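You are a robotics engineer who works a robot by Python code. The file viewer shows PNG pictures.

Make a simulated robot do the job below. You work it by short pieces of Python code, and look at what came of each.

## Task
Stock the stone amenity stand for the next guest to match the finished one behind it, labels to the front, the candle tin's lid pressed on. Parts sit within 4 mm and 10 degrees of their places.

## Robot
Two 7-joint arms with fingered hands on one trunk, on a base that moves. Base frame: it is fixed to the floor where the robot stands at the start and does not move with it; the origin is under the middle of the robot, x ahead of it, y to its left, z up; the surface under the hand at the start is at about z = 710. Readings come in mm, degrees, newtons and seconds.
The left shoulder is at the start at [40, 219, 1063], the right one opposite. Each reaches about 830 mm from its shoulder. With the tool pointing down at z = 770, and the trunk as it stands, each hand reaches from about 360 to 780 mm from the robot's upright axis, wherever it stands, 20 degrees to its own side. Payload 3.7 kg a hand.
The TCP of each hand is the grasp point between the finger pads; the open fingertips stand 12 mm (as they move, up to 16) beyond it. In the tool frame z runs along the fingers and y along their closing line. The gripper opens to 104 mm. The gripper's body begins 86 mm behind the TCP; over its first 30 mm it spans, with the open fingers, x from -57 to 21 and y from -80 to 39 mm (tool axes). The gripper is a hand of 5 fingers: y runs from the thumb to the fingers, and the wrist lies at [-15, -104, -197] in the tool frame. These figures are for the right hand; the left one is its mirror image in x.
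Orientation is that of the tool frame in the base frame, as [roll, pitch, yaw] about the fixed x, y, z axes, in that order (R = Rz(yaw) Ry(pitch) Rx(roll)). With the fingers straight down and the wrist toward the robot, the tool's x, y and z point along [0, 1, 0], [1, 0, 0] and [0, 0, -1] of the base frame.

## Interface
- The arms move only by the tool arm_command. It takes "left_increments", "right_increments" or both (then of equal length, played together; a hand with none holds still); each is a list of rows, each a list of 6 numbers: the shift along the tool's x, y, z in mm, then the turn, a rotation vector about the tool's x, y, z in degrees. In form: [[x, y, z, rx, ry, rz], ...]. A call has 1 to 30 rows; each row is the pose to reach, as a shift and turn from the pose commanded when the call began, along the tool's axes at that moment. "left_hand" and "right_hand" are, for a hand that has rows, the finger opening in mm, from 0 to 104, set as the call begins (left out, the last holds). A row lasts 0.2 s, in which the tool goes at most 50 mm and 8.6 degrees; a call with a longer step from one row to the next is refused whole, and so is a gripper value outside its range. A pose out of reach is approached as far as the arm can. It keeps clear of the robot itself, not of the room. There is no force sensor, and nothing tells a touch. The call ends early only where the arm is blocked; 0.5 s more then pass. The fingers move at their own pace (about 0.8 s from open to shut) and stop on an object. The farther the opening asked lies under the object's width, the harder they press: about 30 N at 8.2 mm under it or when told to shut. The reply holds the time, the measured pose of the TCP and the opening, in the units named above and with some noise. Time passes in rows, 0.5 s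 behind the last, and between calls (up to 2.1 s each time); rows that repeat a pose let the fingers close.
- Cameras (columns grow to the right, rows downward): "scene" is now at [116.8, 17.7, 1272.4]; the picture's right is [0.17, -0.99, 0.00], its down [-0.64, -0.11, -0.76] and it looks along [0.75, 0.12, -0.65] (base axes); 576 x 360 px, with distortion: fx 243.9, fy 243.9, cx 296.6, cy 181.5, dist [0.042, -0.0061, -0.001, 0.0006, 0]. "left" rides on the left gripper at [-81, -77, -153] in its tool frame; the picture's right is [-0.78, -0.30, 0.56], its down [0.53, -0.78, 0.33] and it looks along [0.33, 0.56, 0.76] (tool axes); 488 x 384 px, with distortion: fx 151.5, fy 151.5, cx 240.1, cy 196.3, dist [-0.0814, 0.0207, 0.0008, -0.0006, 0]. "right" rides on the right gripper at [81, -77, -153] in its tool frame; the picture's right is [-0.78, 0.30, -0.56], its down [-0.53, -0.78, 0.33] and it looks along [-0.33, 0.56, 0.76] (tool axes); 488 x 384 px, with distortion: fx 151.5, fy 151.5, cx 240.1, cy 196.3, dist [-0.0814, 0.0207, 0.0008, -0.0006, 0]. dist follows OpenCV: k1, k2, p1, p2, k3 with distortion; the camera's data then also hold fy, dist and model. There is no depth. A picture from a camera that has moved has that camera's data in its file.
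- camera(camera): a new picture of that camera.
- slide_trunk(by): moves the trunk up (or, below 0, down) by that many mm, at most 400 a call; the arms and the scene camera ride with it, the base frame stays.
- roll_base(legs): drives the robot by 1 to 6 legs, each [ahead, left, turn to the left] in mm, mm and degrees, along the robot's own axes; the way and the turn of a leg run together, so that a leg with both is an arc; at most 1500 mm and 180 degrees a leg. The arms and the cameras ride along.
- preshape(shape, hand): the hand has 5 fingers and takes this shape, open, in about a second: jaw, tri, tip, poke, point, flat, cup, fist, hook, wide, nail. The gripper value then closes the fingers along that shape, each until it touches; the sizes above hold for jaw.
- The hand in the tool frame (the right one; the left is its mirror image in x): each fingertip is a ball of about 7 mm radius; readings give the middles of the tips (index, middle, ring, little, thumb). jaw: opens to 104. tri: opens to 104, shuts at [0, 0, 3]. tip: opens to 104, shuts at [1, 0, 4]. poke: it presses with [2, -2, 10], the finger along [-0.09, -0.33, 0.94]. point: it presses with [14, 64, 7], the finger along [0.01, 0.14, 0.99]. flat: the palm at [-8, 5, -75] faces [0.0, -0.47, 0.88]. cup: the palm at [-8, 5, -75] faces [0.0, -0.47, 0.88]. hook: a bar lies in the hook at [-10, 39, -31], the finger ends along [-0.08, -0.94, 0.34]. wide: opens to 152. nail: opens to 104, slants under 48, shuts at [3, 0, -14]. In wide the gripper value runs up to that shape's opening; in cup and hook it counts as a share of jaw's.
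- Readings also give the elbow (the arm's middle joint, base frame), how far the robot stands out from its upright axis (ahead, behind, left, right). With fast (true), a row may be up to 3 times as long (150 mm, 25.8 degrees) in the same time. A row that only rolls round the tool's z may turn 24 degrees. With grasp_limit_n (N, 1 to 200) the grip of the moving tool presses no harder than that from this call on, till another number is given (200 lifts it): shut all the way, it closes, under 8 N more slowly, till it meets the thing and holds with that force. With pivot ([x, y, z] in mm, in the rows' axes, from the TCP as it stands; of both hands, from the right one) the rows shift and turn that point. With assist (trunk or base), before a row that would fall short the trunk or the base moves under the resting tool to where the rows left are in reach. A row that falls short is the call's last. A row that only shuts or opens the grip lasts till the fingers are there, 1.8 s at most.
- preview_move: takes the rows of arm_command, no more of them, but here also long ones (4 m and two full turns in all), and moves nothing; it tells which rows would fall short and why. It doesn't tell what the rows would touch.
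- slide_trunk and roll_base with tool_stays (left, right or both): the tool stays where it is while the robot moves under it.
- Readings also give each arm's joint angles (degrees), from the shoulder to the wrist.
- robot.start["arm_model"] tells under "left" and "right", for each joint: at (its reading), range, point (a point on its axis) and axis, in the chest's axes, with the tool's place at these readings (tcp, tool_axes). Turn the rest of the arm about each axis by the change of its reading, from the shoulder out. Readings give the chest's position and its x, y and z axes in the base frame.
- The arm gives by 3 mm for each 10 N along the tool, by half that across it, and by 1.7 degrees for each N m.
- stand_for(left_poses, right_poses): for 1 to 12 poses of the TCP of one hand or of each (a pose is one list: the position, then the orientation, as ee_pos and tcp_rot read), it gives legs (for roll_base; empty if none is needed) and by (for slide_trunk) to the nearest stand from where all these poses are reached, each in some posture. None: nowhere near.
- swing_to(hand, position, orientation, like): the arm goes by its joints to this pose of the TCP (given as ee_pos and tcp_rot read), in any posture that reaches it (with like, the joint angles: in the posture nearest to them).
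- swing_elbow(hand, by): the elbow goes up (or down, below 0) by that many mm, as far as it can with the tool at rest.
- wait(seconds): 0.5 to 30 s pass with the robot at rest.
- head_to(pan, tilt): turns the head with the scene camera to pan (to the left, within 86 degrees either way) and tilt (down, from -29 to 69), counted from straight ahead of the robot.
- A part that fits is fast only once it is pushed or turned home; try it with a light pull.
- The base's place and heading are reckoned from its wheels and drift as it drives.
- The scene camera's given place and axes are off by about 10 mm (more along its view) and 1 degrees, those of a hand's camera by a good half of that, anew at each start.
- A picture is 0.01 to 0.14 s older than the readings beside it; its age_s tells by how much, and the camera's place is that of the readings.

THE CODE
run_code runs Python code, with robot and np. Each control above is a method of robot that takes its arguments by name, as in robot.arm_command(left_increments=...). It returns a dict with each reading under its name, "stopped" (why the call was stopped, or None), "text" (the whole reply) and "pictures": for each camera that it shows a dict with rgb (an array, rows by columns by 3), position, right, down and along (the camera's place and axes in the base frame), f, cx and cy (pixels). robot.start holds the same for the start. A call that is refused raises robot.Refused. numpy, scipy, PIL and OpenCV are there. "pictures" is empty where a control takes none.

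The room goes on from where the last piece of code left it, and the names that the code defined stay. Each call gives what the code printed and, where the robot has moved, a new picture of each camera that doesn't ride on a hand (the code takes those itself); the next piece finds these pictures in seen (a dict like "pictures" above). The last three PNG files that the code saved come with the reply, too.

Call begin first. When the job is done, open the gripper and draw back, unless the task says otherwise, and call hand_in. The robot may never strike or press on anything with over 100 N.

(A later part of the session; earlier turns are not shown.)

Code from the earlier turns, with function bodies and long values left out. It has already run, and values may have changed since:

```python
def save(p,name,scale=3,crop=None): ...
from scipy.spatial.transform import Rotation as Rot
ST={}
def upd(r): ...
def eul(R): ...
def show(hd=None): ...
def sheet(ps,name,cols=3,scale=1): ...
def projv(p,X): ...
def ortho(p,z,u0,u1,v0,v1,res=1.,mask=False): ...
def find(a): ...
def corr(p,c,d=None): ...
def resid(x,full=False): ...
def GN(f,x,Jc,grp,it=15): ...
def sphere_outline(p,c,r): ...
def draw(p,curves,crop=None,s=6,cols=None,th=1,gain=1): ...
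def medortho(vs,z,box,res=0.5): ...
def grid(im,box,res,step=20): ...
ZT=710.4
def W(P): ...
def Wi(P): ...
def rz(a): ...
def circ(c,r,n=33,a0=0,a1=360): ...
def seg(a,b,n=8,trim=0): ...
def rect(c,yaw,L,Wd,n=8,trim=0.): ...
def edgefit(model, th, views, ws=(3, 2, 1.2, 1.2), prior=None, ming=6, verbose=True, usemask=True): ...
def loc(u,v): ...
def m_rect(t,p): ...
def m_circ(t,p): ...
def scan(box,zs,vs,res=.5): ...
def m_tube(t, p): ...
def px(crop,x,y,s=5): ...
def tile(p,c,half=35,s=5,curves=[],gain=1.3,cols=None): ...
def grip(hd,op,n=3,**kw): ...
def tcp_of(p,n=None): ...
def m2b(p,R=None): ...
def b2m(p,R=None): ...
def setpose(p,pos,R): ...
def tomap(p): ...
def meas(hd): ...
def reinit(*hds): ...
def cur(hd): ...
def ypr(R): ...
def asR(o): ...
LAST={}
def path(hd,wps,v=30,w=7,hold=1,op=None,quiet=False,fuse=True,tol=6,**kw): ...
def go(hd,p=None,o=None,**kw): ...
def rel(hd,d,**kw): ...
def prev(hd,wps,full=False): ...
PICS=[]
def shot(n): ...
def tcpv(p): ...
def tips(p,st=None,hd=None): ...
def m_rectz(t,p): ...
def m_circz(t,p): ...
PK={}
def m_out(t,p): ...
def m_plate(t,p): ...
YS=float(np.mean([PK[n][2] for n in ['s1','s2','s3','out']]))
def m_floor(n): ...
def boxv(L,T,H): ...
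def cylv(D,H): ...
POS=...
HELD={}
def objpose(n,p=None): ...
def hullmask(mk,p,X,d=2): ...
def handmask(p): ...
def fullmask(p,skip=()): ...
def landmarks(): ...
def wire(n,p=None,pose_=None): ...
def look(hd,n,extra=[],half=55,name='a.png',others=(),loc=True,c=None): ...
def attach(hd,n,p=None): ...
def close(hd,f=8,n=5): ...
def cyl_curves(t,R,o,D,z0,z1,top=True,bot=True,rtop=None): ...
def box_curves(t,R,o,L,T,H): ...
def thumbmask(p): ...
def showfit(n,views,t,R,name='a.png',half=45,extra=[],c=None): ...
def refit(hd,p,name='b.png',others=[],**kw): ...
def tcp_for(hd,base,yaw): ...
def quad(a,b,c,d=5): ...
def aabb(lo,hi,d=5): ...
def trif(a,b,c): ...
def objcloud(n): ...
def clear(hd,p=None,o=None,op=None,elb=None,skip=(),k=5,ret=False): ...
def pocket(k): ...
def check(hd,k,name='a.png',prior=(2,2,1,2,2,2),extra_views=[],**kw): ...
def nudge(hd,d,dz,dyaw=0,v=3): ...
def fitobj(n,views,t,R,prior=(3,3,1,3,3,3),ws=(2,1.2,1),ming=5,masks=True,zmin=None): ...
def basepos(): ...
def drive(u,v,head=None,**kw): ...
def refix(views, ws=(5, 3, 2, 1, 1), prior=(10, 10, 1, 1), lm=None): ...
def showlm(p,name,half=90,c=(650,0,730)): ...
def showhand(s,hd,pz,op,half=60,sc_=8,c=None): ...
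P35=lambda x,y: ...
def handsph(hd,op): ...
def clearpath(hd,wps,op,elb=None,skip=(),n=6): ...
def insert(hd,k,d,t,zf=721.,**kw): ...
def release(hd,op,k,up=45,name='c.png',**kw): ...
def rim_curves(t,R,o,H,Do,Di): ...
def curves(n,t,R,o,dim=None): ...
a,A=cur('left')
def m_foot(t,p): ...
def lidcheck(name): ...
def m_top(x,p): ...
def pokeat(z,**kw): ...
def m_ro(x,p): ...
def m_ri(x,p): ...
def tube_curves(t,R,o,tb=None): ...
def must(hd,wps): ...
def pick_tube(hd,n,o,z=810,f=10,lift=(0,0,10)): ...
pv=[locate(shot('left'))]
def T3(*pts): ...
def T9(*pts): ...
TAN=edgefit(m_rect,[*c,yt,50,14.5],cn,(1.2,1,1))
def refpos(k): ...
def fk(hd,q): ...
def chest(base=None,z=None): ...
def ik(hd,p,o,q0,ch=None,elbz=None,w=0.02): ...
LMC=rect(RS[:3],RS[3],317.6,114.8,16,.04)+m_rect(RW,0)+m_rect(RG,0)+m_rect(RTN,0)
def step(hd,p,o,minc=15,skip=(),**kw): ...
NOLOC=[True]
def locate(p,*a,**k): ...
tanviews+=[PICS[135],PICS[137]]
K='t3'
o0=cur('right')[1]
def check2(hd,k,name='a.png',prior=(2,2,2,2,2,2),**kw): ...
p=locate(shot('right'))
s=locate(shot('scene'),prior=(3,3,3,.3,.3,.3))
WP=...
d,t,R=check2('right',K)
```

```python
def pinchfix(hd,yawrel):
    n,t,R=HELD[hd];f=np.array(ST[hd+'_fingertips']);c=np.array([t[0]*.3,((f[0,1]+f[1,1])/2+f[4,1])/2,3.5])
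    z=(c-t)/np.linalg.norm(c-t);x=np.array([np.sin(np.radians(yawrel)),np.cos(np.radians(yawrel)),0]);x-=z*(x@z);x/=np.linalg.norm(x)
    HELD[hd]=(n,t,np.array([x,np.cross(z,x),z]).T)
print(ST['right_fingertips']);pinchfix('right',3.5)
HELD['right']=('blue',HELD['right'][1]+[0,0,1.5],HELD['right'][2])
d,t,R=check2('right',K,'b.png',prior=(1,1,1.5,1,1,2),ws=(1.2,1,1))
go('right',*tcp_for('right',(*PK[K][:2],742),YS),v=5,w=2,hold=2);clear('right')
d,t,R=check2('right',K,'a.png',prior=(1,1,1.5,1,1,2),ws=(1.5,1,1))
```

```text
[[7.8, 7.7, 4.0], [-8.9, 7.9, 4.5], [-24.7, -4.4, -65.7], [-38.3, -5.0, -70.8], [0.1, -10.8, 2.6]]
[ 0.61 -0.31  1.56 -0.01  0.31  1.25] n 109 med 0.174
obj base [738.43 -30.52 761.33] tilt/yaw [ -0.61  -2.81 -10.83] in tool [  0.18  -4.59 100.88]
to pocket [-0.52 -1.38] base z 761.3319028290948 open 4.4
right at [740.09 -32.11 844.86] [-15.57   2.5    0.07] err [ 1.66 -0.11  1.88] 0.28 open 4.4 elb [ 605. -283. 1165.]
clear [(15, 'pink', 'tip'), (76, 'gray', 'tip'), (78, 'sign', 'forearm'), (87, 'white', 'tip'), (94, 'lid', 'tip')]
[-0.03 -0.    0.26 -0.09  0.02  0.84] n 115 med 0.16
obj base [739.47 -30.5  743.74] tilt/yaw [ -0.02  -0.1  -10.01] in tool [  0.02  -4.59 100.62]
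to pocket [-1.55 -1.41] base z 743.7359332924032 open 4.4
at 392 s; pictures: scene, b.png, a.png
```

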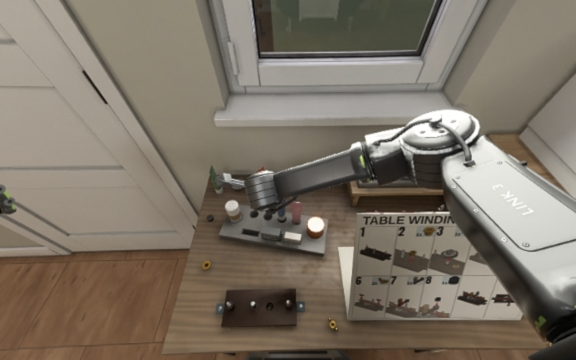

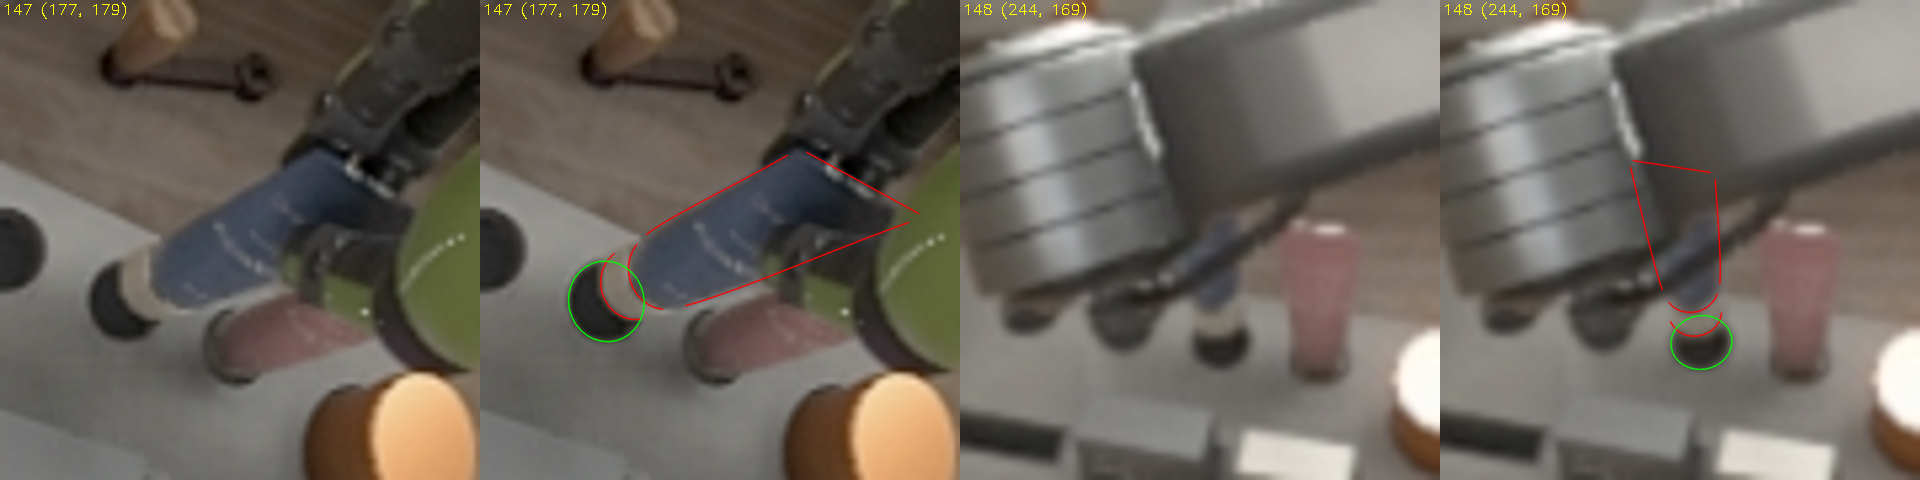

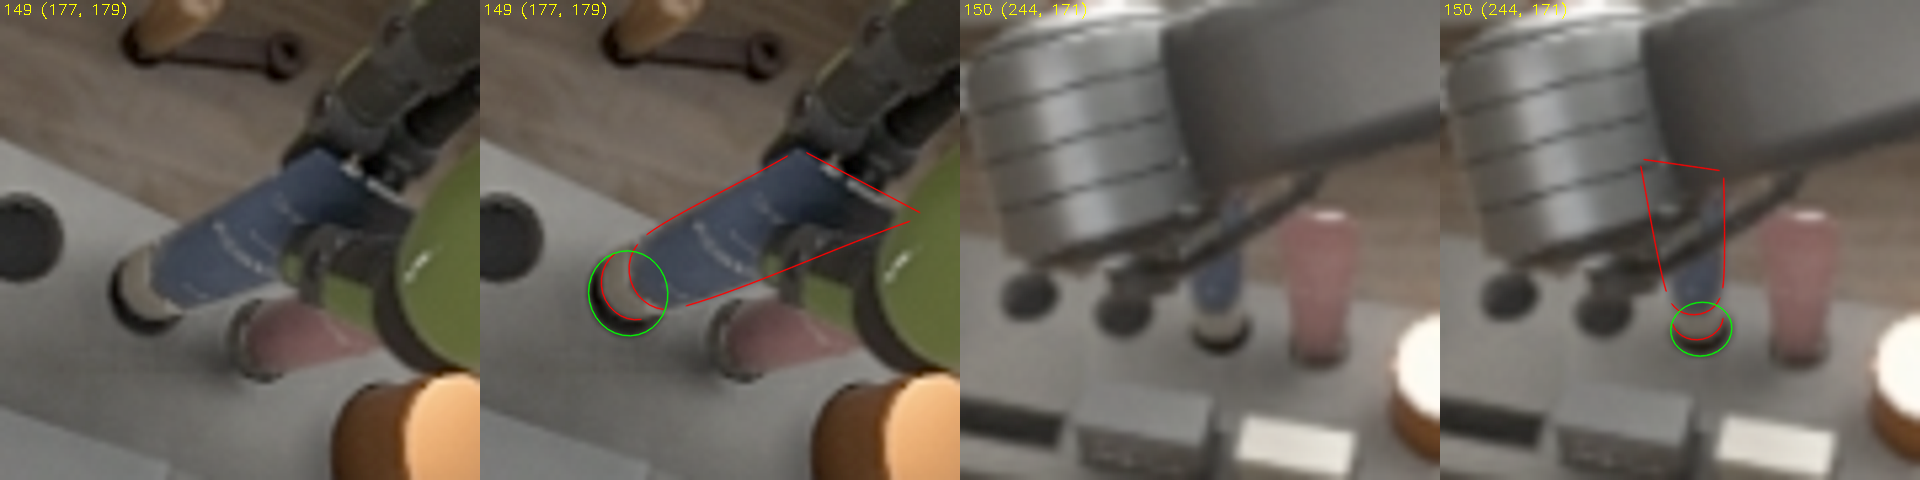

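```python
def insert2(hd,k,d,t,zf=721.,two=True,**kw):
    ck=check2 if two else check;pr=dict(prior=(1,1,.7,1,1,1),ws=(1.5,1,1),**kw)
    nudge(hd,d*.7,738-t[2]);d,t,R=ck(hd,k,'a.png',**pr)
    for i in range(4):
        if np.linalg.norm(d)<1.3: break
        nudge(hd,d*.6,738-t[2] if t[2]<736.5 else 0);d,t,R=ck(hd,k,'a.png',**pr)
    else: raise RuntimeError('not aligned')
    n=HELD[hd][0]
    nudge(hd,d*.5,-7);p=locate(shot(hd));t,R=objpose(n,p);d=PK[k][:2]-t[:2];print(t,d)
    if LAST['e'][2]>3: showfit(n,[p],t,R,'b.png',extra=pocket(k));raise RuntimeError('caught')
    nudge(hd,d*.3,zf-t[2]);p2=locate(shot(hd));t2,R2=objpose(n,p2);print(t2,PK[k][:2]-t2[:2],ST[hd+'_opening'])
    showfit(n,[p2,shot('scene')],t2,R2,'b.png',extra=pocket(k));return t2
t=insert2('right',K,d,t)
```

```text
right at [738.39 -33.5  839.73] [-15.56   2.5    0.1 ] err [ 0.63 -0.49  2.02] 0.23 open 4.4 elb [ 606. -287. 1159.]
[ 0.02 -0.02 -0.01 -0.13 -0.11 -0.08] n 118 med 0.171
obj base [737.31 -31.69 738.23] tilt/yaw [ -0.14  -0.14 -10.08] in tool [ -0.14  -4.34 100.64]
to pocket [ 0.61 -0.22] base z 738.2334938886543 open 4.4
right at [738.7  -33.14 832.01] [-15.55   2.48   0.09] err [ 0.63 -0.02  1.29] 0.21 open 4.4 elb [ 601. -280. 1157.]
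[737.5  -31.07 731.55] [ 0.42 -0.83]
right at [739.65 -33.4  823.68] [-15.58   2.65   0.16] err [ 1.46 -0.02  3.52] 0.38 open 4.1 elb [ 601. -277. 1151.]
[738.62 -31.58 722.1 ] [-0.7  -0.32] 4.1
at 395 s; pictures: scene, a.png, b.png
```

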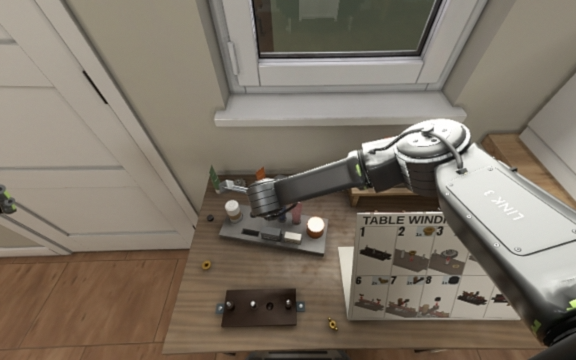

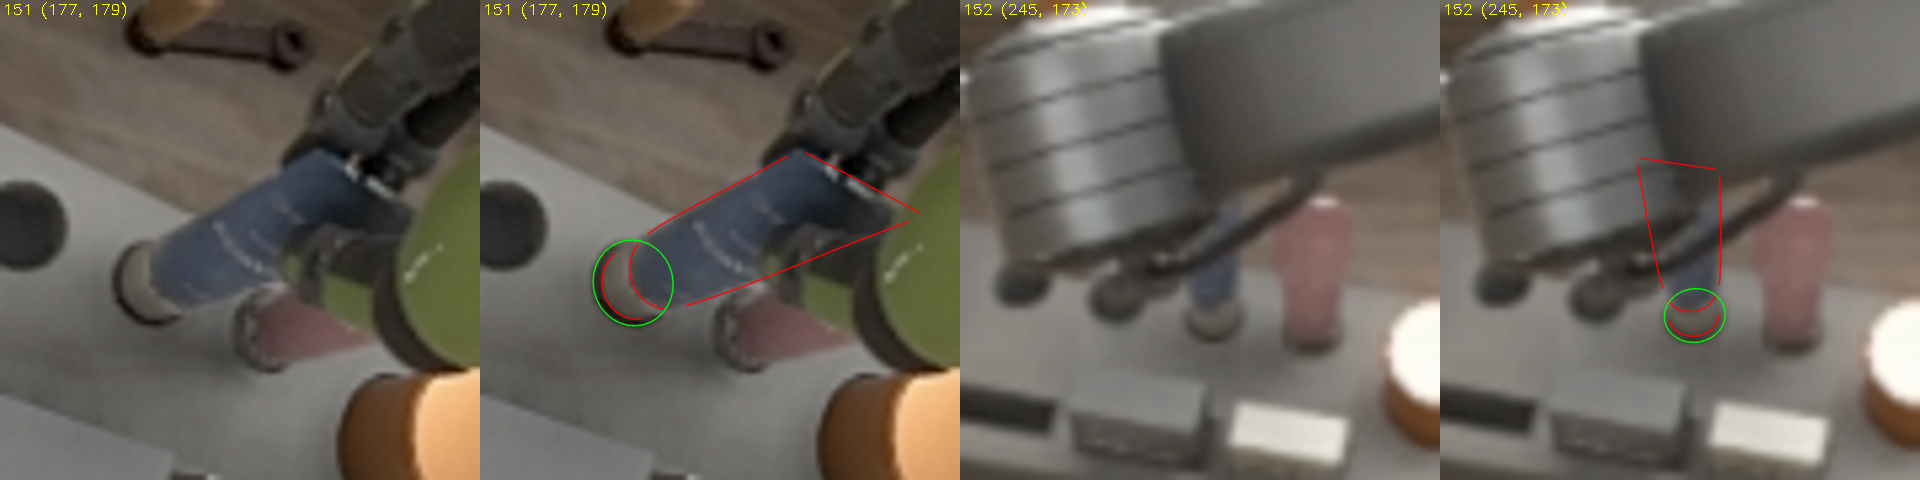

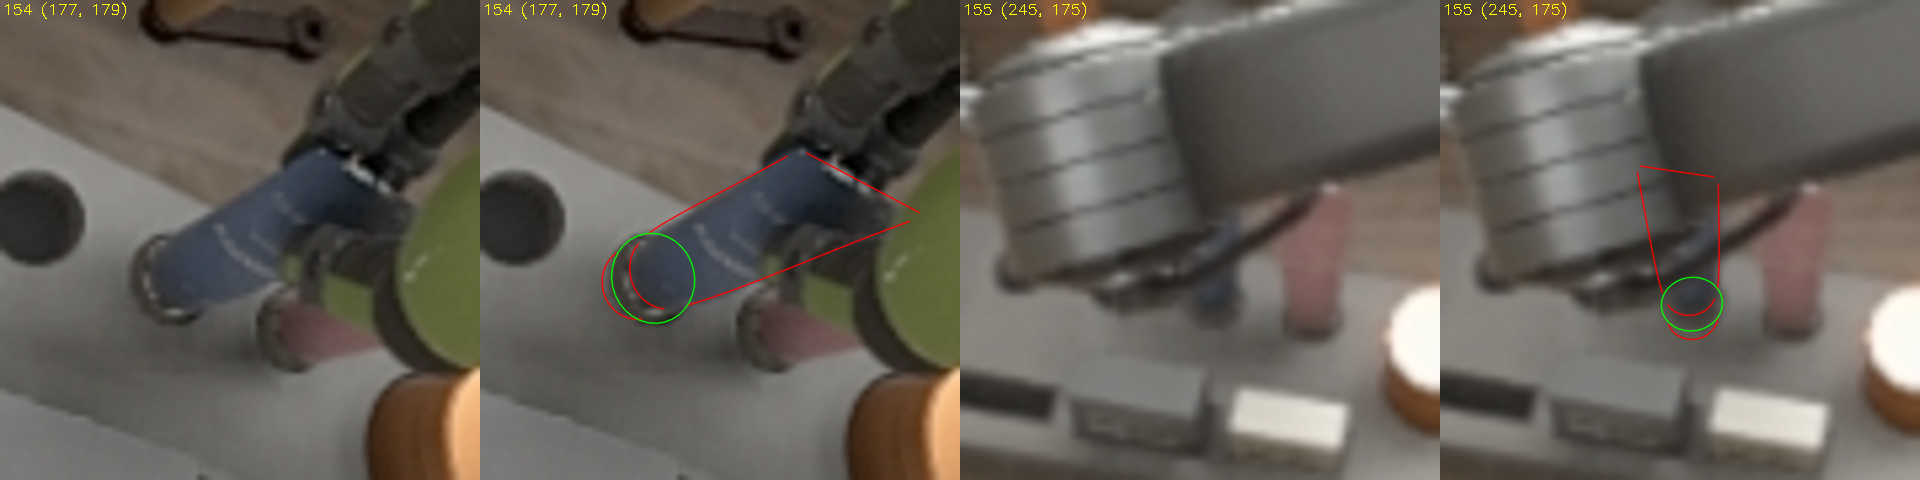

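```python
nudge('right',(0,0),1.2)
release('right',24,K,up=45)
POS['blue']=(np.array([*PK['t3'][:2],720.5]),rz(YS))
pv=pv+[PICS[-1]]
go('right',(700,-60,930),(-5,0,0),v=15,hold=2);pv2=[locate(shot('right'))]
go('right',(760,-120,980),(-40,0,0),v=15,hold=2);pv2.append(locate(shot('right')))
def crimp(n,k,views):
    def m(x,p): return tube_curves(np.array([x[0],x[1],x[2]]),rz(x[3]),p['position'])[2:]
    for p in views: p['mask']=handmask(p)
    x=edgefit(m,[*PK[k][:2],720.5,YS],views,(2,1.2,1),prior=[3,3,2,8],verbose=False);print(n,'off',x[:2]-PK[k][:2],'z',round(x[2],1),'yaw err',round(x[3]-YS,1));POS[n]=(x[:3],rz(x[3]));return m(x,views[0])
crimp('blue','t3',pv2+pv[-1:]);crimp('pink','t4',pv2+pv[:2])
sheet([tile(q,(733,-55,790),50,4.8,c) for q in pv2 for c in([],sum([tube_curves(*POS[n],q['position'])[2:] for n in('blue','pink')],[]))],'a.png',4)
```

```text
right at [739.88 -33.47 823.46] [-15.53   2.47   0.09] err [ 1.69 -0.1   2.1 ] 0.21 open 5.6 elb [ 605. -282. 1152.]
right at [739.07 -32.4  866.74] [-15.49   2.45   0.  ] err [0.87 0.97 0.38] 0.13 open 26.5 elb [ 607. -290. 1172.]
[ 0.45  0.45  1.82 -0.14  1.37  0.25] n 89 med 0.171
placed blue [736.19 -31.68 722.15] off [-1.72  0.22] [-0.4   1.32  0.25]
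right at [699.58 -59.05 931.69] [-5.11  0.05 -0.08] err [-0.42  0.95  1.69] 0.15 open 26.5 elb [ 608. -344. 1224.]
right at [ 759.9  -118.83  981.56] [-39.85  -0.21  -0.04] err [-0.1   1.17  1.56] 0.26 open 26.5 elb [ 611. -347. 1244.]
blue off [-0.91  0.32] z 721.8 yaw err -4.7
pink off [-0.68  0.33] z 725.3 yaw err 1.7
at 403 s; pictures: scene, c.png, a.png
```

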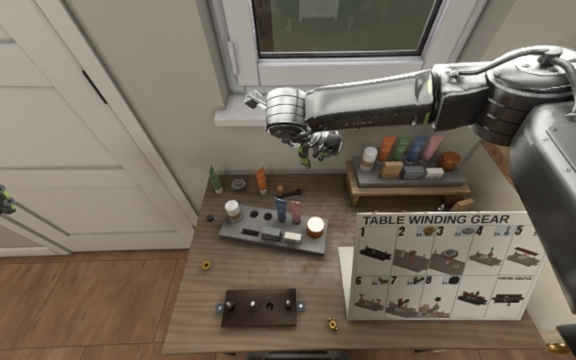

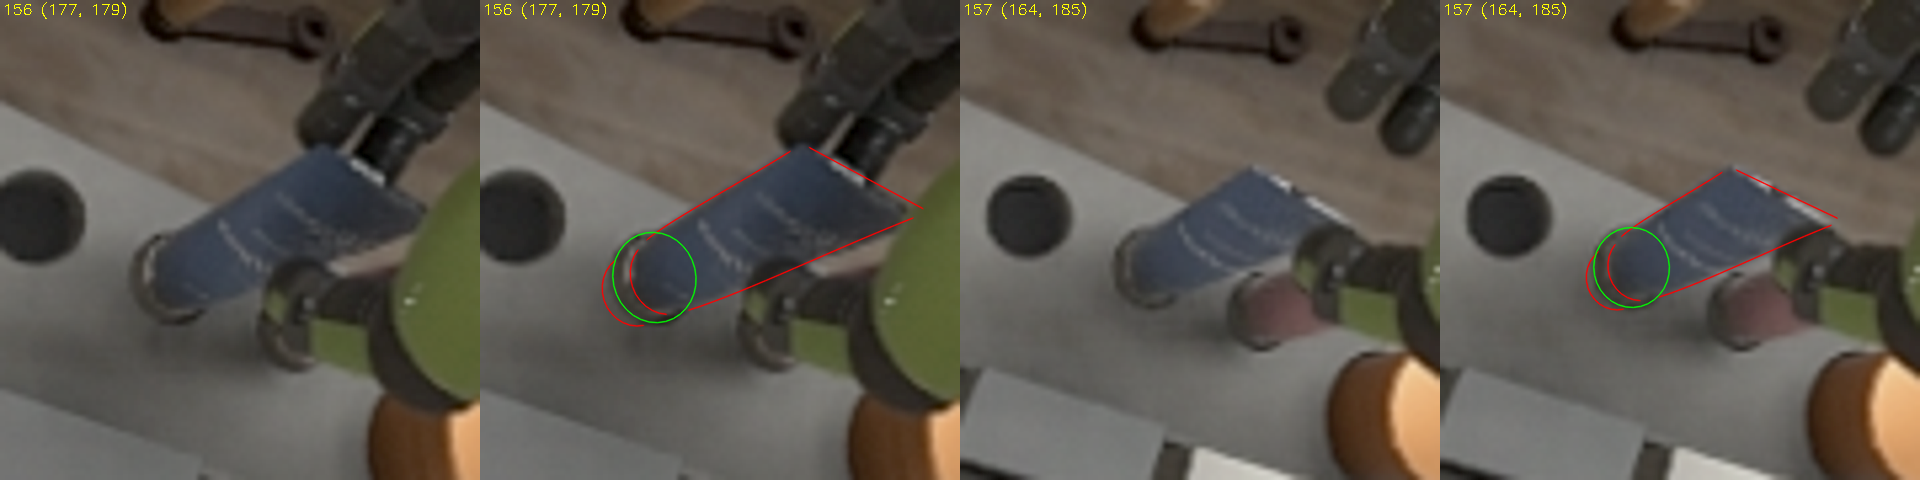

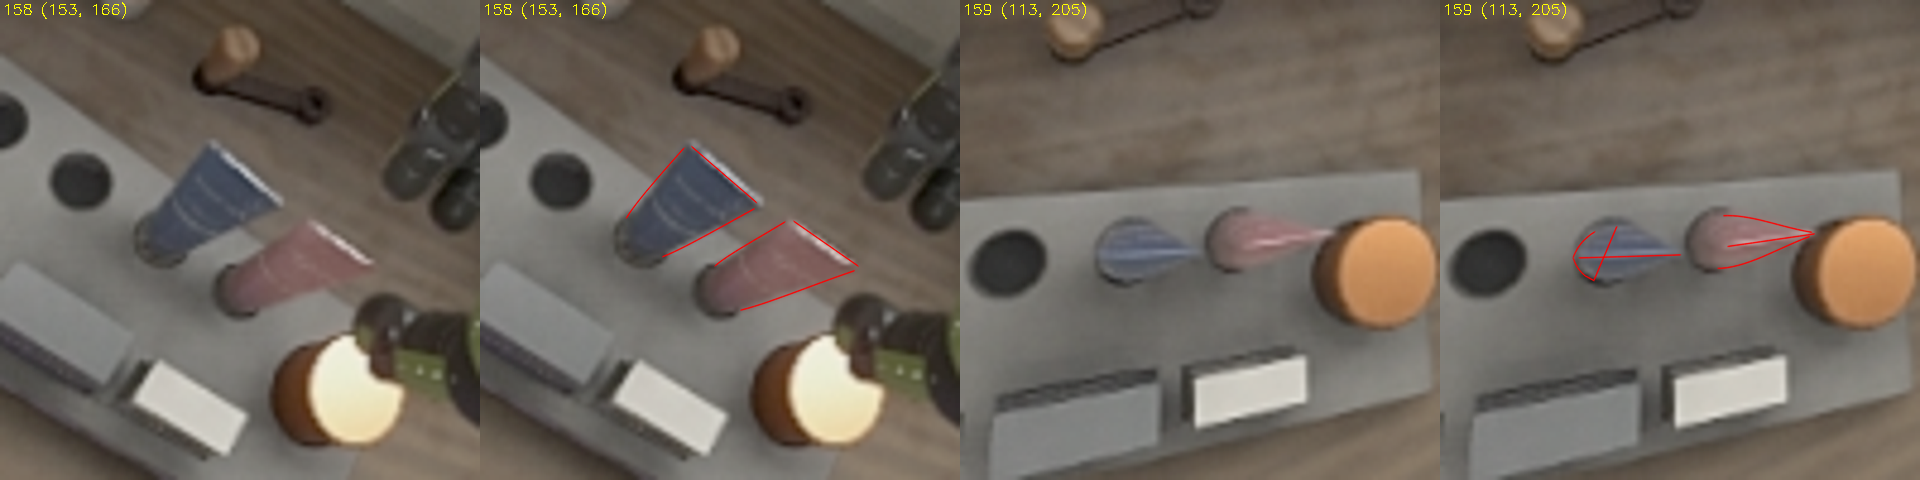

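```python
go('right',(750,-250,1020),(-73,0,0),v=20,hold=1)
drive(264,-225,0)
NOLOC[0]=True
upd(robot.head_to(pan=-25,tilt=45))
oT=(TAN[3]-90,0,0)
step('right',(755,-560,1000),oT,v=20,op=62)
p=shot('right');refix([p],ws=(4,2,1,1),lm=LMC);tv_=[shot('right')]
r=upd(robot.swing_elbow(hand='right',by=60));reinit('right');clear('right');print(ST['right_joint angles'],b2m(ST['right_elbow']))
step('right',(765,-586,900),oT,v=15);tv_.append(shot('right'))
step('right',(767,-588,845),oT,v=10);tv_.append(shot('right'))
t,R=fitobj('tan',tv_,*POS['tan'],prior=(3,3,1,.2,.2,3),ming=3);print(t,Rot.from_matrix(R).as_euler('xyz',degrees=True));showfit('tan',tv_[1:],t,R,'a.png');save(tv_[-1],'b.png',3)
```

```text
right at [ 751.87 -250.06 1022.12] [-72.66  -0.09   0.19] err [ 1.87 -0.06  2.12] 0.4 open 26.5 elb [ 584. -410. 1308.]
base [ 262.86 -225.08    0.24] 
every row is in reach
right at [ 754.32 -558.35  999.74] [-72.75   0.14   0.  ] err [-0.68  1.65 -0.26] 0.16 open 60.5 elb [ 521. -669. 1294.]
clear [(59, 'dish', 'forearm'), (103, 'sign', 'curl'), (135, 'wall', 'cam'), (140, 'counter', 'tip')]
[108.5, 47.9, -121.4, 104.1, -111.8, 92.8, -51.3]
[ 1.13 -0.66  0.5   0.06] n 116 med 0.097
{'o': array([-1.24,  0.45,  0.  ]), 'th': np.float64(21.418240457228904)}
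clear [(101, 'sign', 'curl'), (110, 'dish', 'forearm'), (138, 'wall', 'cam'), (141, 'counter', 'tip'), (143, 'sill', 'finger')]
[122.4, 38.9, -142.6, 104.1, -101.7, 78.8, -47.0] [ 524.42 -633.51 1352.4 ]
every row is in reach
right at [ 766.96 -588.6   898.69] [-72.85   0.07   0.01] err [ 1.96 -2.6  -1.31] 0.19 open 60.5 elb [ 531. -663. 1245.]
clear [(42, 'dish', 'forearm'), (53, 'counter', 'finger'), (72, 'refstand', 'tip'), (77, 'refcandle', 'tip')]
[96.2, 46.7, -124.5, 94.8, -120.1, 81.4, -49.8]
every row is in reach
right at [ 766.88 -586.47  846.49] [-72.28   0.01  -0.1 ] err [-0.12  1.53  1.49] 0.41 open 60.5 elb [ 543. -650. 1214.]
clear [(34, 'shelf', 'tip'), (35, 'refstand', 'tip'), (39, 'counter', 'finger'), (45, 'dish', 'forearm')]
[89.3, 43.6, -125.2, 89.7, -123.3, 76.6, -47.0]
[ 0.3  -0.28  0.3  -0.   -0.02 -0.41] n 242 med 0.081
[ 768.22 -588.91  710.7 ] [-0.01 -0.02 16.91]
at 416 s; pictures: scene, a.png, b.png
```

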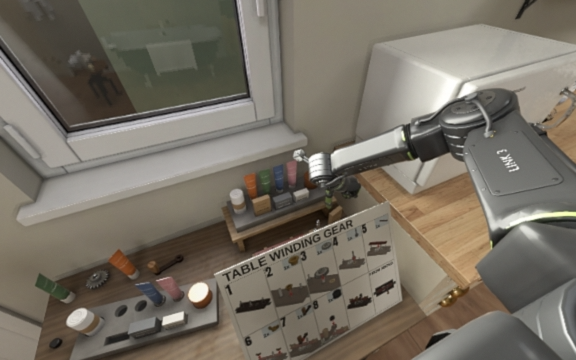

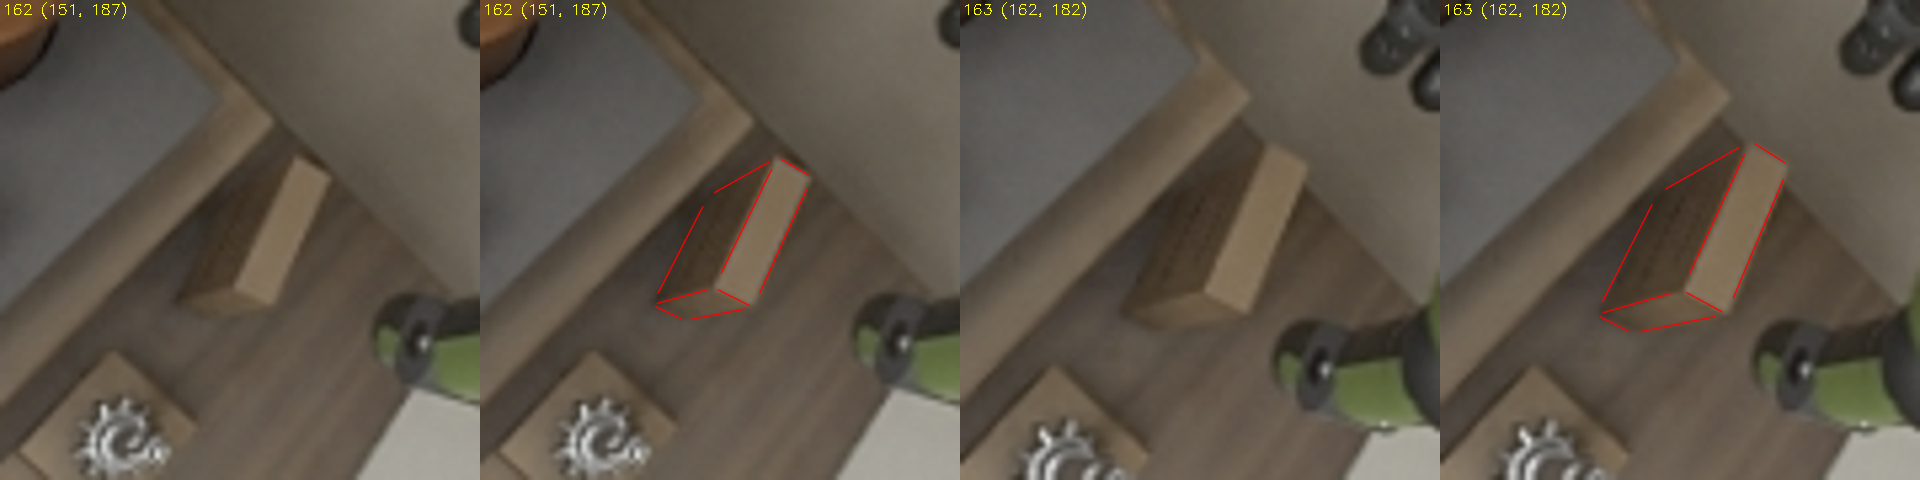

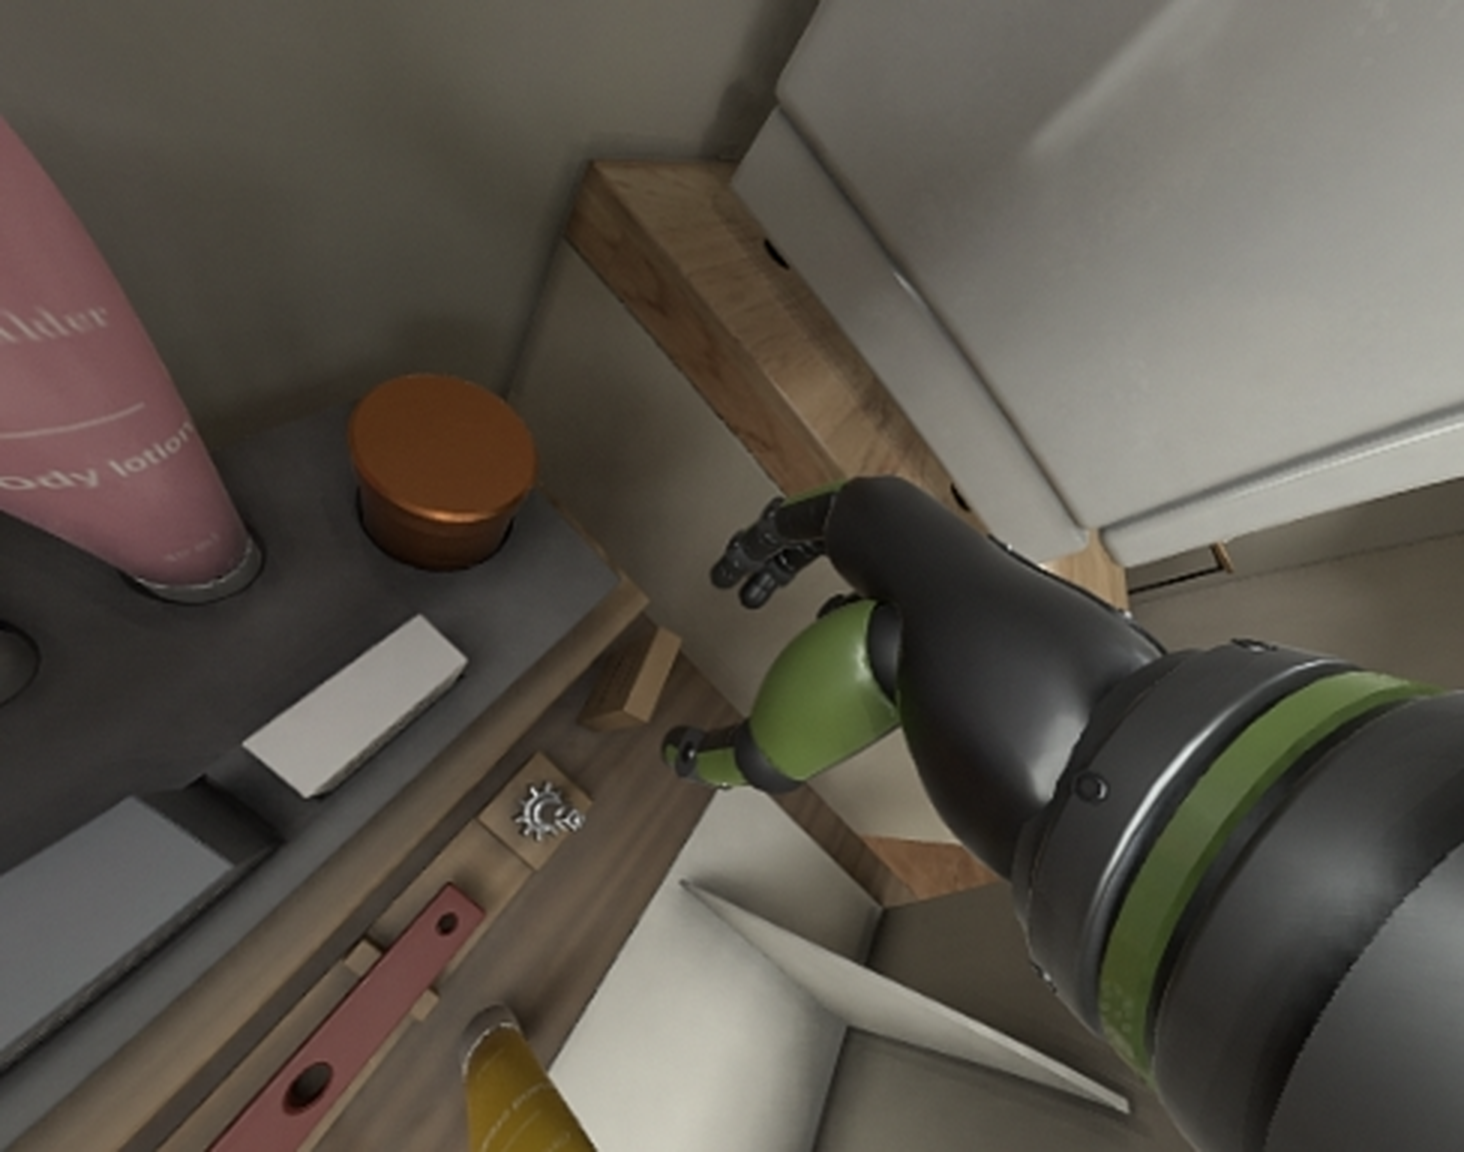

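```python
REFV=tv_[-1];POS['tan']=(np.array([t[0],t[1],ZT]),rz(17.));oT=(-73,0,0);Tc=t[:2]
step('right',(*Tc,810),oT,v=8,skip=['tan'],op=64)
step('right',(*Tc,790),oT,v=6,skip=['tan'],minc=12)
p=shot('right');t,R=fitobj('tan',[p],*POS['tan'],prior=(2,2,.5,.2,.2,2),ming=3);a,A=tcpv(p);print('in tool',A.T@(t-a),ST['right_fingertips'])
showfit('tan',[p,shot('scene')],t,R,'a.png',extra=[sphere_outline(p,k,7) for k in tips(p)])
```

```text
Traceback (most recent call last):
  File "code90", line 3, in <module>
    step('right',(*Tc,810),oT,v=8,skip=['tan'],op=64)
    ~~~~^^^^^^^^^^^^^^^^^^^^^^^^^^^^^^^^^^^^^^^^^^^^^
  File "code81", line 4, in step
    if c[0][0]<minc: raise RuntimeError(str(c[:3]))
                     ^^^^^^^^^^^^^^^^^^^^^^^^^^^^^^
RuntimeError: [(12, 'shelf', 'tip'), (32, 'pinion', 'tip'), (33, 'refstand', 'tip')]
at 416 s; pictures: none, as the robot has not moved
```

```python
step('right',(*Tc,810),oT,v=8,skip=['tan'],op=64,minc=9)
step('right',(*Tc,790),oT,v=6,skip=['tan'],minc=9)
p=shot('right');t,R=fitobj('tan',[p],*POS['tan'],prior=(2,2,.5,.2,.2,2),ming=3);a,A=tcpv(p);print('in tool',A.T@(t-a),ST['right_fingertips'])
showfit('tan',[p,shot('scene')],t,R,'a.png',extra=[sphere_outline(p,k,7) for k in tips(p)])
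```

```text
every row is in reach
right at [ 769.52 -588.8   811.46] [-72.85   0.11  -0.12] err [1.3  0.11 1.46] 0.23 open 62.4 elb [ 546. -641. 1192.]
clear [(12, 'shelf', 'tip'), (31, 'pinion', 'tip'), (33, 'refstand', 'tip'), (37, 'counter', 'finger')]
[84.4, 41.1, -125.4, 84.2, -124.6, 73.2, -45.8]
every row is in reach
right at [ 768.42 -590.24  789.6 ] [-72.83   0.09  -0.07] err [ 0.2  -1.33 -0.4 ] 0.2 open 62.4 elb [ 550. -632. 1182.]
clear [(13, 'shelf', 'tip'), (22, 'pinion', 'thumb'), (30, 'sign', 'forearm'), (37, 'refstand', 'tip')]
[81.5, 39.6, -125.5, 81.1, -125.5, 71.2, -45.0]
[-0.5  -0.17 -0.02 -0.03 -0.15  0.83] n 69 med 0.096
in tool [-0.09 -1.37 79.22] [[9.2, 39.3, 4.4], [-8.7, 38.9, 4.0], [-24.6, -7.1, -55.9], [-35.8, -10.2, -62.1], [-0.5, -39.6, 3.0]]
at 419 s; pictures: scene, a.png
```

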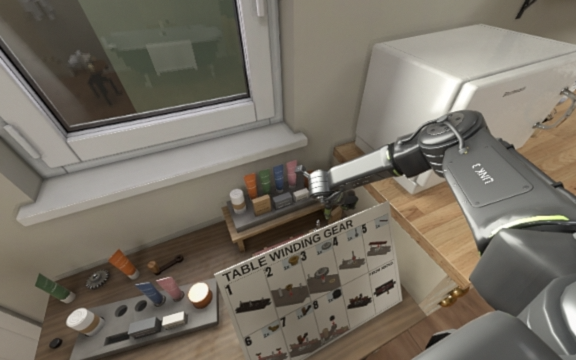

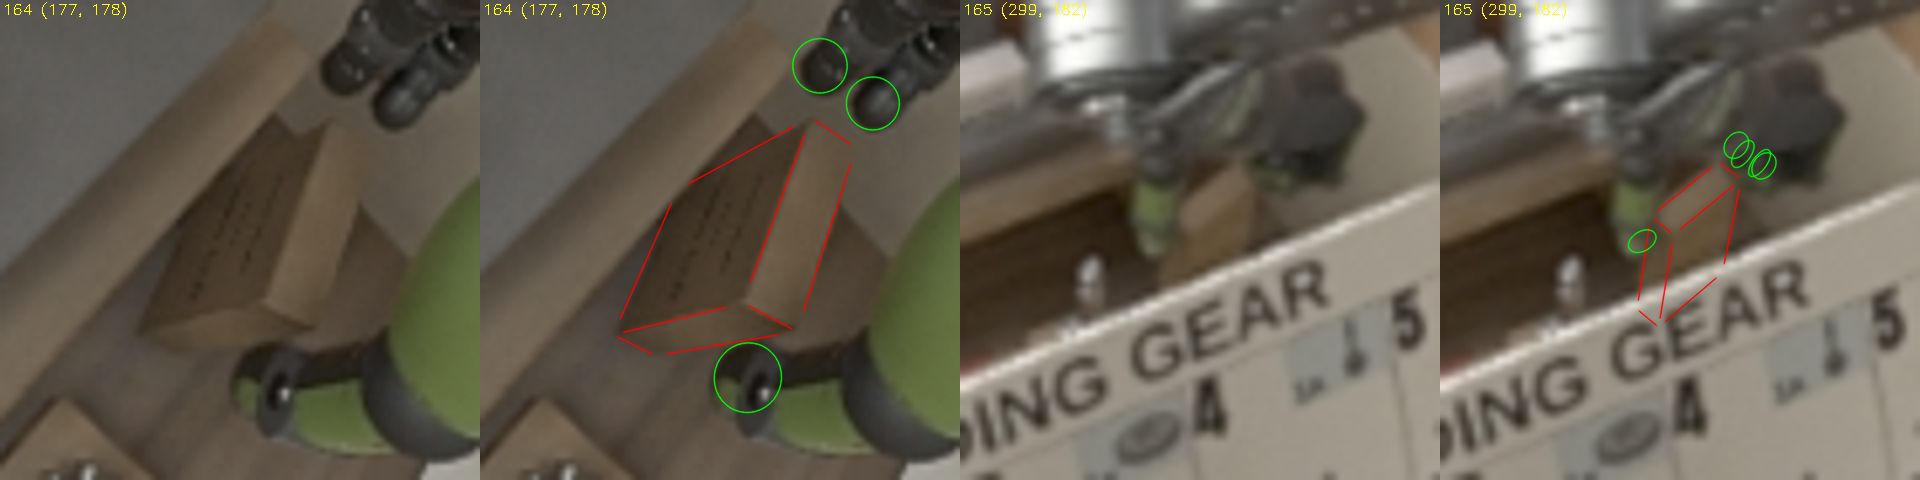

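```python
POS['tan']=(t,R)
nudge('right',A@[0,-.8,0],-14.5,v=4);clear('right',skip=['tan'])
for i in range(3):
    p=shot('right');t,R=fitobj('tan',[p],*POS['tan'],prior=(2,2,.5,.2,.2,2),ming=3);a,A=tcpv(p);it=A.T@(t-a);print('in tool',it);POS['tan']=(t,R)
    if abs(it[0])<.7: break
    nudge('right',A@[it[0]*.7,0,0],0)
grip('right',55,2)
close('right',8)
p1=shot('right');attach('right','tan',p1);t1,R1=refit('right',p1,prior=(2,2,.5,3,3,3),ming=3)
rel('right',(0,0,8),v=3,fuse=False)
p2=shot('right');t,R=refit('right',p2,prior=(2,2,1,3,3,3),ming=3);print(ST['right_opening'],ST['right_fingertips'])
showfit('tan',[p1],t1,R1,'b.png');showfit('tan',[p2,shot('scene')],t,R,'a.png',extra=[sphere_outline(p2,k,6) for k in tips(p2)])
```

```text
right at [ 767.43 -589.63  775.62] [-72.85   0.06  -0.08] err [-0.61 -1.15  0.22] 0.13 open 62.4 elb [ 556. -630. 1170.]
clear [(18, 'shelf', 'finger'), (19, 'pinion', 'thumb'), (21, 'sign', 'forearm'), (27, 'refstand', 'palm'), (40, 'reftubes', 'cam')]
[ 0.54 -0.11 -0.2  -0.06  0.04 -0.27] n 67 med 0.06
in tool [ 1.09 -0.13 65.45]
right at [ 767.65 -587.96  775.05] [-72.94   0.09  -0.11] err [-1.12  0.29 -0.35] 0.12 open 62.4 elb [ 553. -629. 1173.]
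[-0.78  1.26 -0.53 -0.02  0.03 -0.25] n 66 med 0.076
in tool [ 0.03 -0.05 65.4 ]
open 44.4 [[8.5, 28.8, 3.8], [-8.3, 28.7, 3.9], [0.3, -30.9, 3.4]]
[-0.13  1.16 -0.05 -0.44 -0.45  0.12] n 60 med 0.07
obj base [ 767.89 -587.33  709.6 ] tilt/yaw [-0.68 -0.34 17.43] in tool [ 0.62 -0.65 65.4 ]
right at [ 768.08 -589.24  782.57] [-72.95   0.1   -0.16] err [-0.69 -0.99 -0.84] 0.16 open 44.4 elb [ 553. -631. 1176.]
[ 0.11  0.06 -0.01  0.25 -0.26  0.07] n 59 med 0.064
obj base [ 768.72 -588.28  717.16] tilt/yaw [-0.53 -0.63 17.49] in tool [ 1.08 -0.84 65.4 ]
44.4 [[8.5, 28.8, 3.8], [-8.3, 28.7, 3.9], [-24.0, -4.0, -66.6], [-36.6, -5.2, -71.4], [0.3, -30.9, 3.4]]
at 424 s; pictures: scene, b.png, a.png
```

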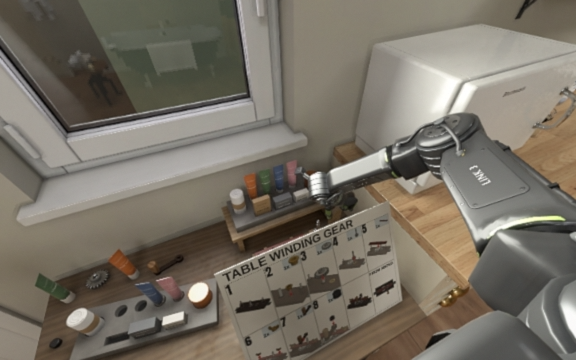

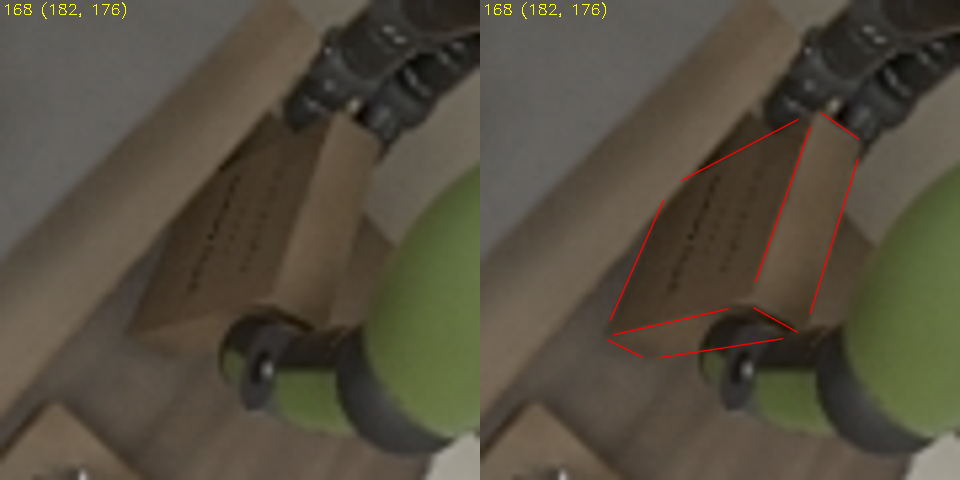

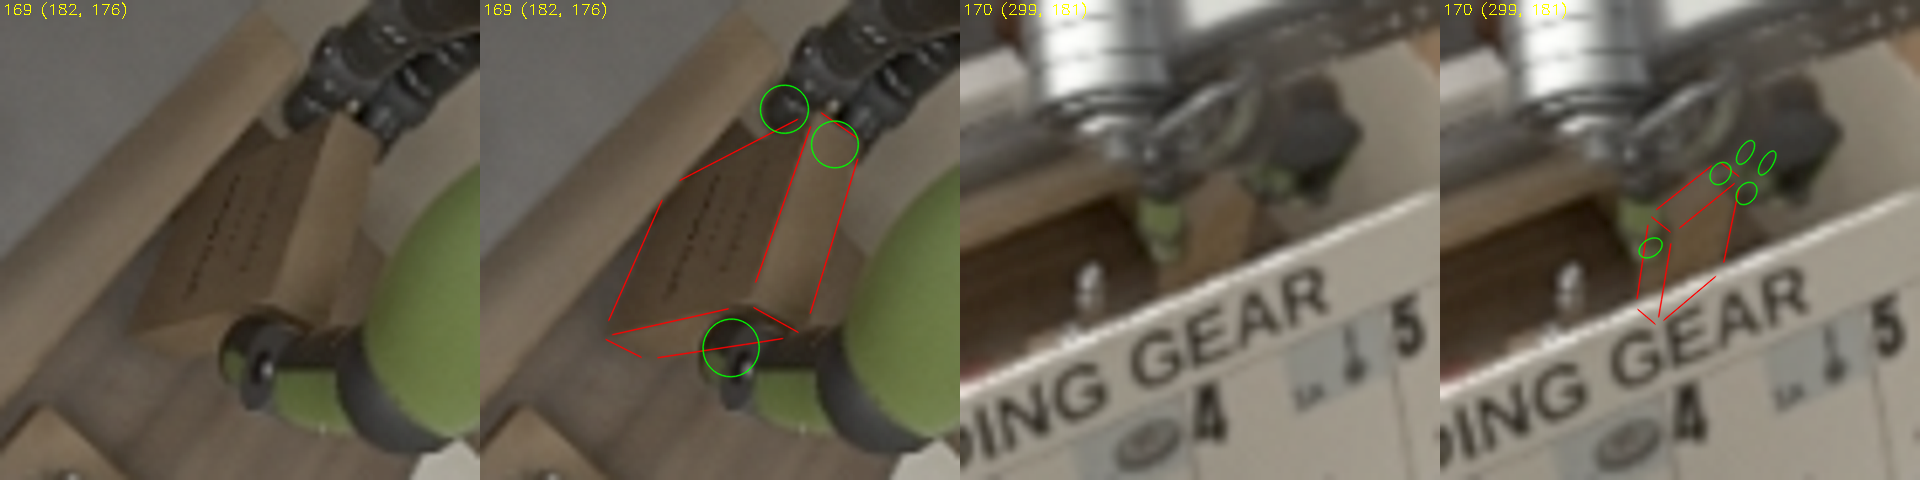

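```python
K='s1';tg=tcp_for('right',(*PK[K][:2],721),YS);print(tg[0],ypr(tg[1]))
q0=np.array(ST['right_joint angles'])
for base in[(250,-70,0),(250,-70,25),(230,-30,30),(230,-30,40),(190,30,30),(140,120,20),(140,120,0)]:
    q,e,el=ik('right',tg[0],tg[1],q0,chest(base,1230),1220,0.002)
    print(base,round(np.hypot(455-base[0],215-base[1])),q.round(),round(e,1),el.round(),clear('right',tg[0],tg[1],60,el,['stand','table'],ret=True)[:4])
pb,Rb=m2b(*tg);r=robot.stand_for(right_poses=[[float(x) for x in list(pb)+list(eul(Rb))]]);print(r['text'])
```

```text
[690.47  60.94 786.41] [-101.18   -0.42   -0.78]
(250, -70, 0) 351 [  60.  -21.  -91.   43. -125.  100.  -13.] 49.1 [ 538. -158. 1085.] [(5, 'gray', 'tip'), (17, 'towel', 'thumb'), (44, 'blue', 'finger'), (59, 'white', 'finger')]
(250, -70, 25) 351 [  81.  -13. -145.   44.  -55.   86.   -5.] 0.3 [ 613.  -50. 1167.] [(5, 'gray', 'tip'), (17, 'towel', 'thumb'), (44, 'blue', 'finger'), (59, 'white', 'finger')]
(230, -30, 30) 333 [  86.   -0. -145.   60.  -58.   79.   -1.] 0.1 [ 640.  -33. 1194.] [(5, 'gray', 'tip'), (17, 'towel', 'thumb'), (44, 'blue', 'finger'), (59, 'white', 'finger')]
(230, -30, 40) 333 [  89.   13. -145.   73.  -61.   74.    6.] 0.0 [ 679.  -22. 1211.] [(5, 'gray', 'tip'), (17, 'towel', 'thumb'), (44, 'blue', 'finger'), (59, 'white', 'finger')]
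(190, 30, 30) 323 [  88.    9. -145.   65.  -64.   77.   -4.] 0.1 [ 625.  -20. 1201.] [(5, 'gray', 'tip'), (17, 'towel', 'thumb'), (44, 'blue', 'finger'), (59, 'white', 'finger')]
(140, 120, 20) 329 [  85.    8. -145.   53.  -68.   79.  -19.] 0.1 [ 556.    4. 1185.] [(5, 'gray', 'tip'), (17, 'towel', 'thumb'), (44, 'blue', 'finger'), (59, 'white', 'finger')]
(140, 120, 0) 329 [  66.  -21. -117.    8. -101.   89.  -42.] 13.5 [ 440.   30. 1107.] [(5, 'gray', 'tip'), (17, 'towel', 'thumb'), (44, 'blue', 'finger'), (59, 'white', 'finger')]
legs: [[150.0, 150.0, 0.0], [0.0, 0.0, 15.0]]
by: -200.0
at 424 s; pictures: scene
```

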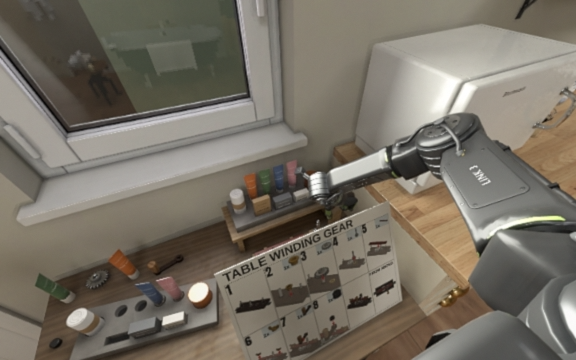

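```python
o0=cur('right')[1]
WP=[cur('right'),((764,-587,830),o0),((760,-580,900),o0),((752,-540,980),o0),((750,-330,1000),(-75,0,0)),((750,-190,1000),(-80,0,0))]
clearpath('right',WP,46);must('right',WP[1:])
for w_,v_ in zip(WP[1:],(8,12,15,20,20)):
    go('right',*w_,v=v_,w=4,hold=1);clear('right',k=3)
p=shot('right');t,R=refit('right',p,prior=(2,2,1,3,3,3),ming=3)
drive(225,-50,None,tool_stays='right');print(cur('right')[0],ypr(cur('right')[1]));clear('right',k=3)
upd(robot.head_to(pan=0,tilt=52))
p=shot('right');t,R=refit('right',p,prior=(2,2,1,3,3,3),ming=3);showfit('tan',[p,shot('scene')],t,R,'a.png');show()
```

```text
[(7, 'shelf', 'tip', (767, -587, 792)), (27, 'pinion', 'thumb', (768, -588, 783)), (29, 'refstand', 'tip', (766, -587, 802)), (40, 'reftubes', 'cam', (768, -588, 783)), (42, 'counter', 'finger', (765, -587, 811))]
every row is in reach
right at [ 764.3  -587.06  829.4 ] [-72.96   0.08  -0.09] err [ 0.3  -0.06 -0.6 ] 0.09 open 44.4 elb [ 545. -645. 1203.]
clear [(21, 'shelf', 'tip'), (30, 'refstand', 'tip'), (43, 'counter', 'finger')]
right at [ 759.2  -582.13  899.97] [-72.94   0.09  -0.01] err [-0.8  -2.13 -0.03] 0.07 open 44.4 elb [ 531. -662. 1243.]
clear [(43, 'dish', 'forearm'), (66, 'counter', 'finger'), (71, 'refstand', 'tip')]
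right at [ 751.5  -540.38  979.01] [-72.9    0.08  -0.1 ] err [-0.5  -0.38 -0.99] 0.11 open 44.6 elb [ 531. -659. 1276.]
clear [(52, 'dish', 'forearm'), (89, 'sign', 'curl'), (129, 'refcandle', 'tip')]
right at [ 750.9  -329.44 1001.7 ] [-75.05  -0.17   0.17] err [0.9  0.56 1.7 ] 0.24 open 40.1 elb [ 608. -491. 1301.]
clear [(102, 'sign', 'curl'), (114, 'refbox', 'tip'), (127, 'reftowel', 'tip')]
right at [ 753.54 -187.57 1002.79] [-80.18  -0.28   0.02] err [3.54 2.43 2.79] 0.33 open 40.9 elb [ 605. -358. 1248.]
clear [(104, 'sign', 'curl'), (119, 'wall', 'cam'), (138, 'reftowel', 'tip')]
Traceback (most recent call last):
  File "code94", line 7, in <module>
    p=shot('right');t,R=refit('right',p,prior=(2,2,1,3,3,3),ming=3)
                        ~~~~~^^^^^^^^^^^^^^^^^^^^^^^^^^^^^^^^^^^^^^
  File "code31", line 48, in refit
    n=HELD[hd][0];t,R=fitobj(n,[p]+others,*objpose(n,p),**kw);a,A=tcpv(p);HELD[hd]=(n,A.T@(t-a),A.T@R)
                      ~~~~~~^^^^^^^^^^^^^^^^^^^^^^^^^^^^^^^^^
  File "code42", line 9, in fitobj
    if masks: p['mask']=thumbmask(p)
                        ~~~~~~~~~^^^
  File "code31", line 27, in thumbmask
    cv2.fillPoly(mk,[q.astype(np.int32)],0); t,R=tcpv(p); sg=1 if n=='right' else -1
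    ~~~~~~~~~~~~^^^^^^^^^^^^^^^^^^^^^^^^^^^
cv2.error: OpenCV(4.12.0) /io/opencv/modules/imgproc/src/drawing.cpp:2426: error: (-215:Assertion failed) p.checkVector(2, CV_32S) > 0 in function 'fillPoly'
at 436 s; pictures: scene
```

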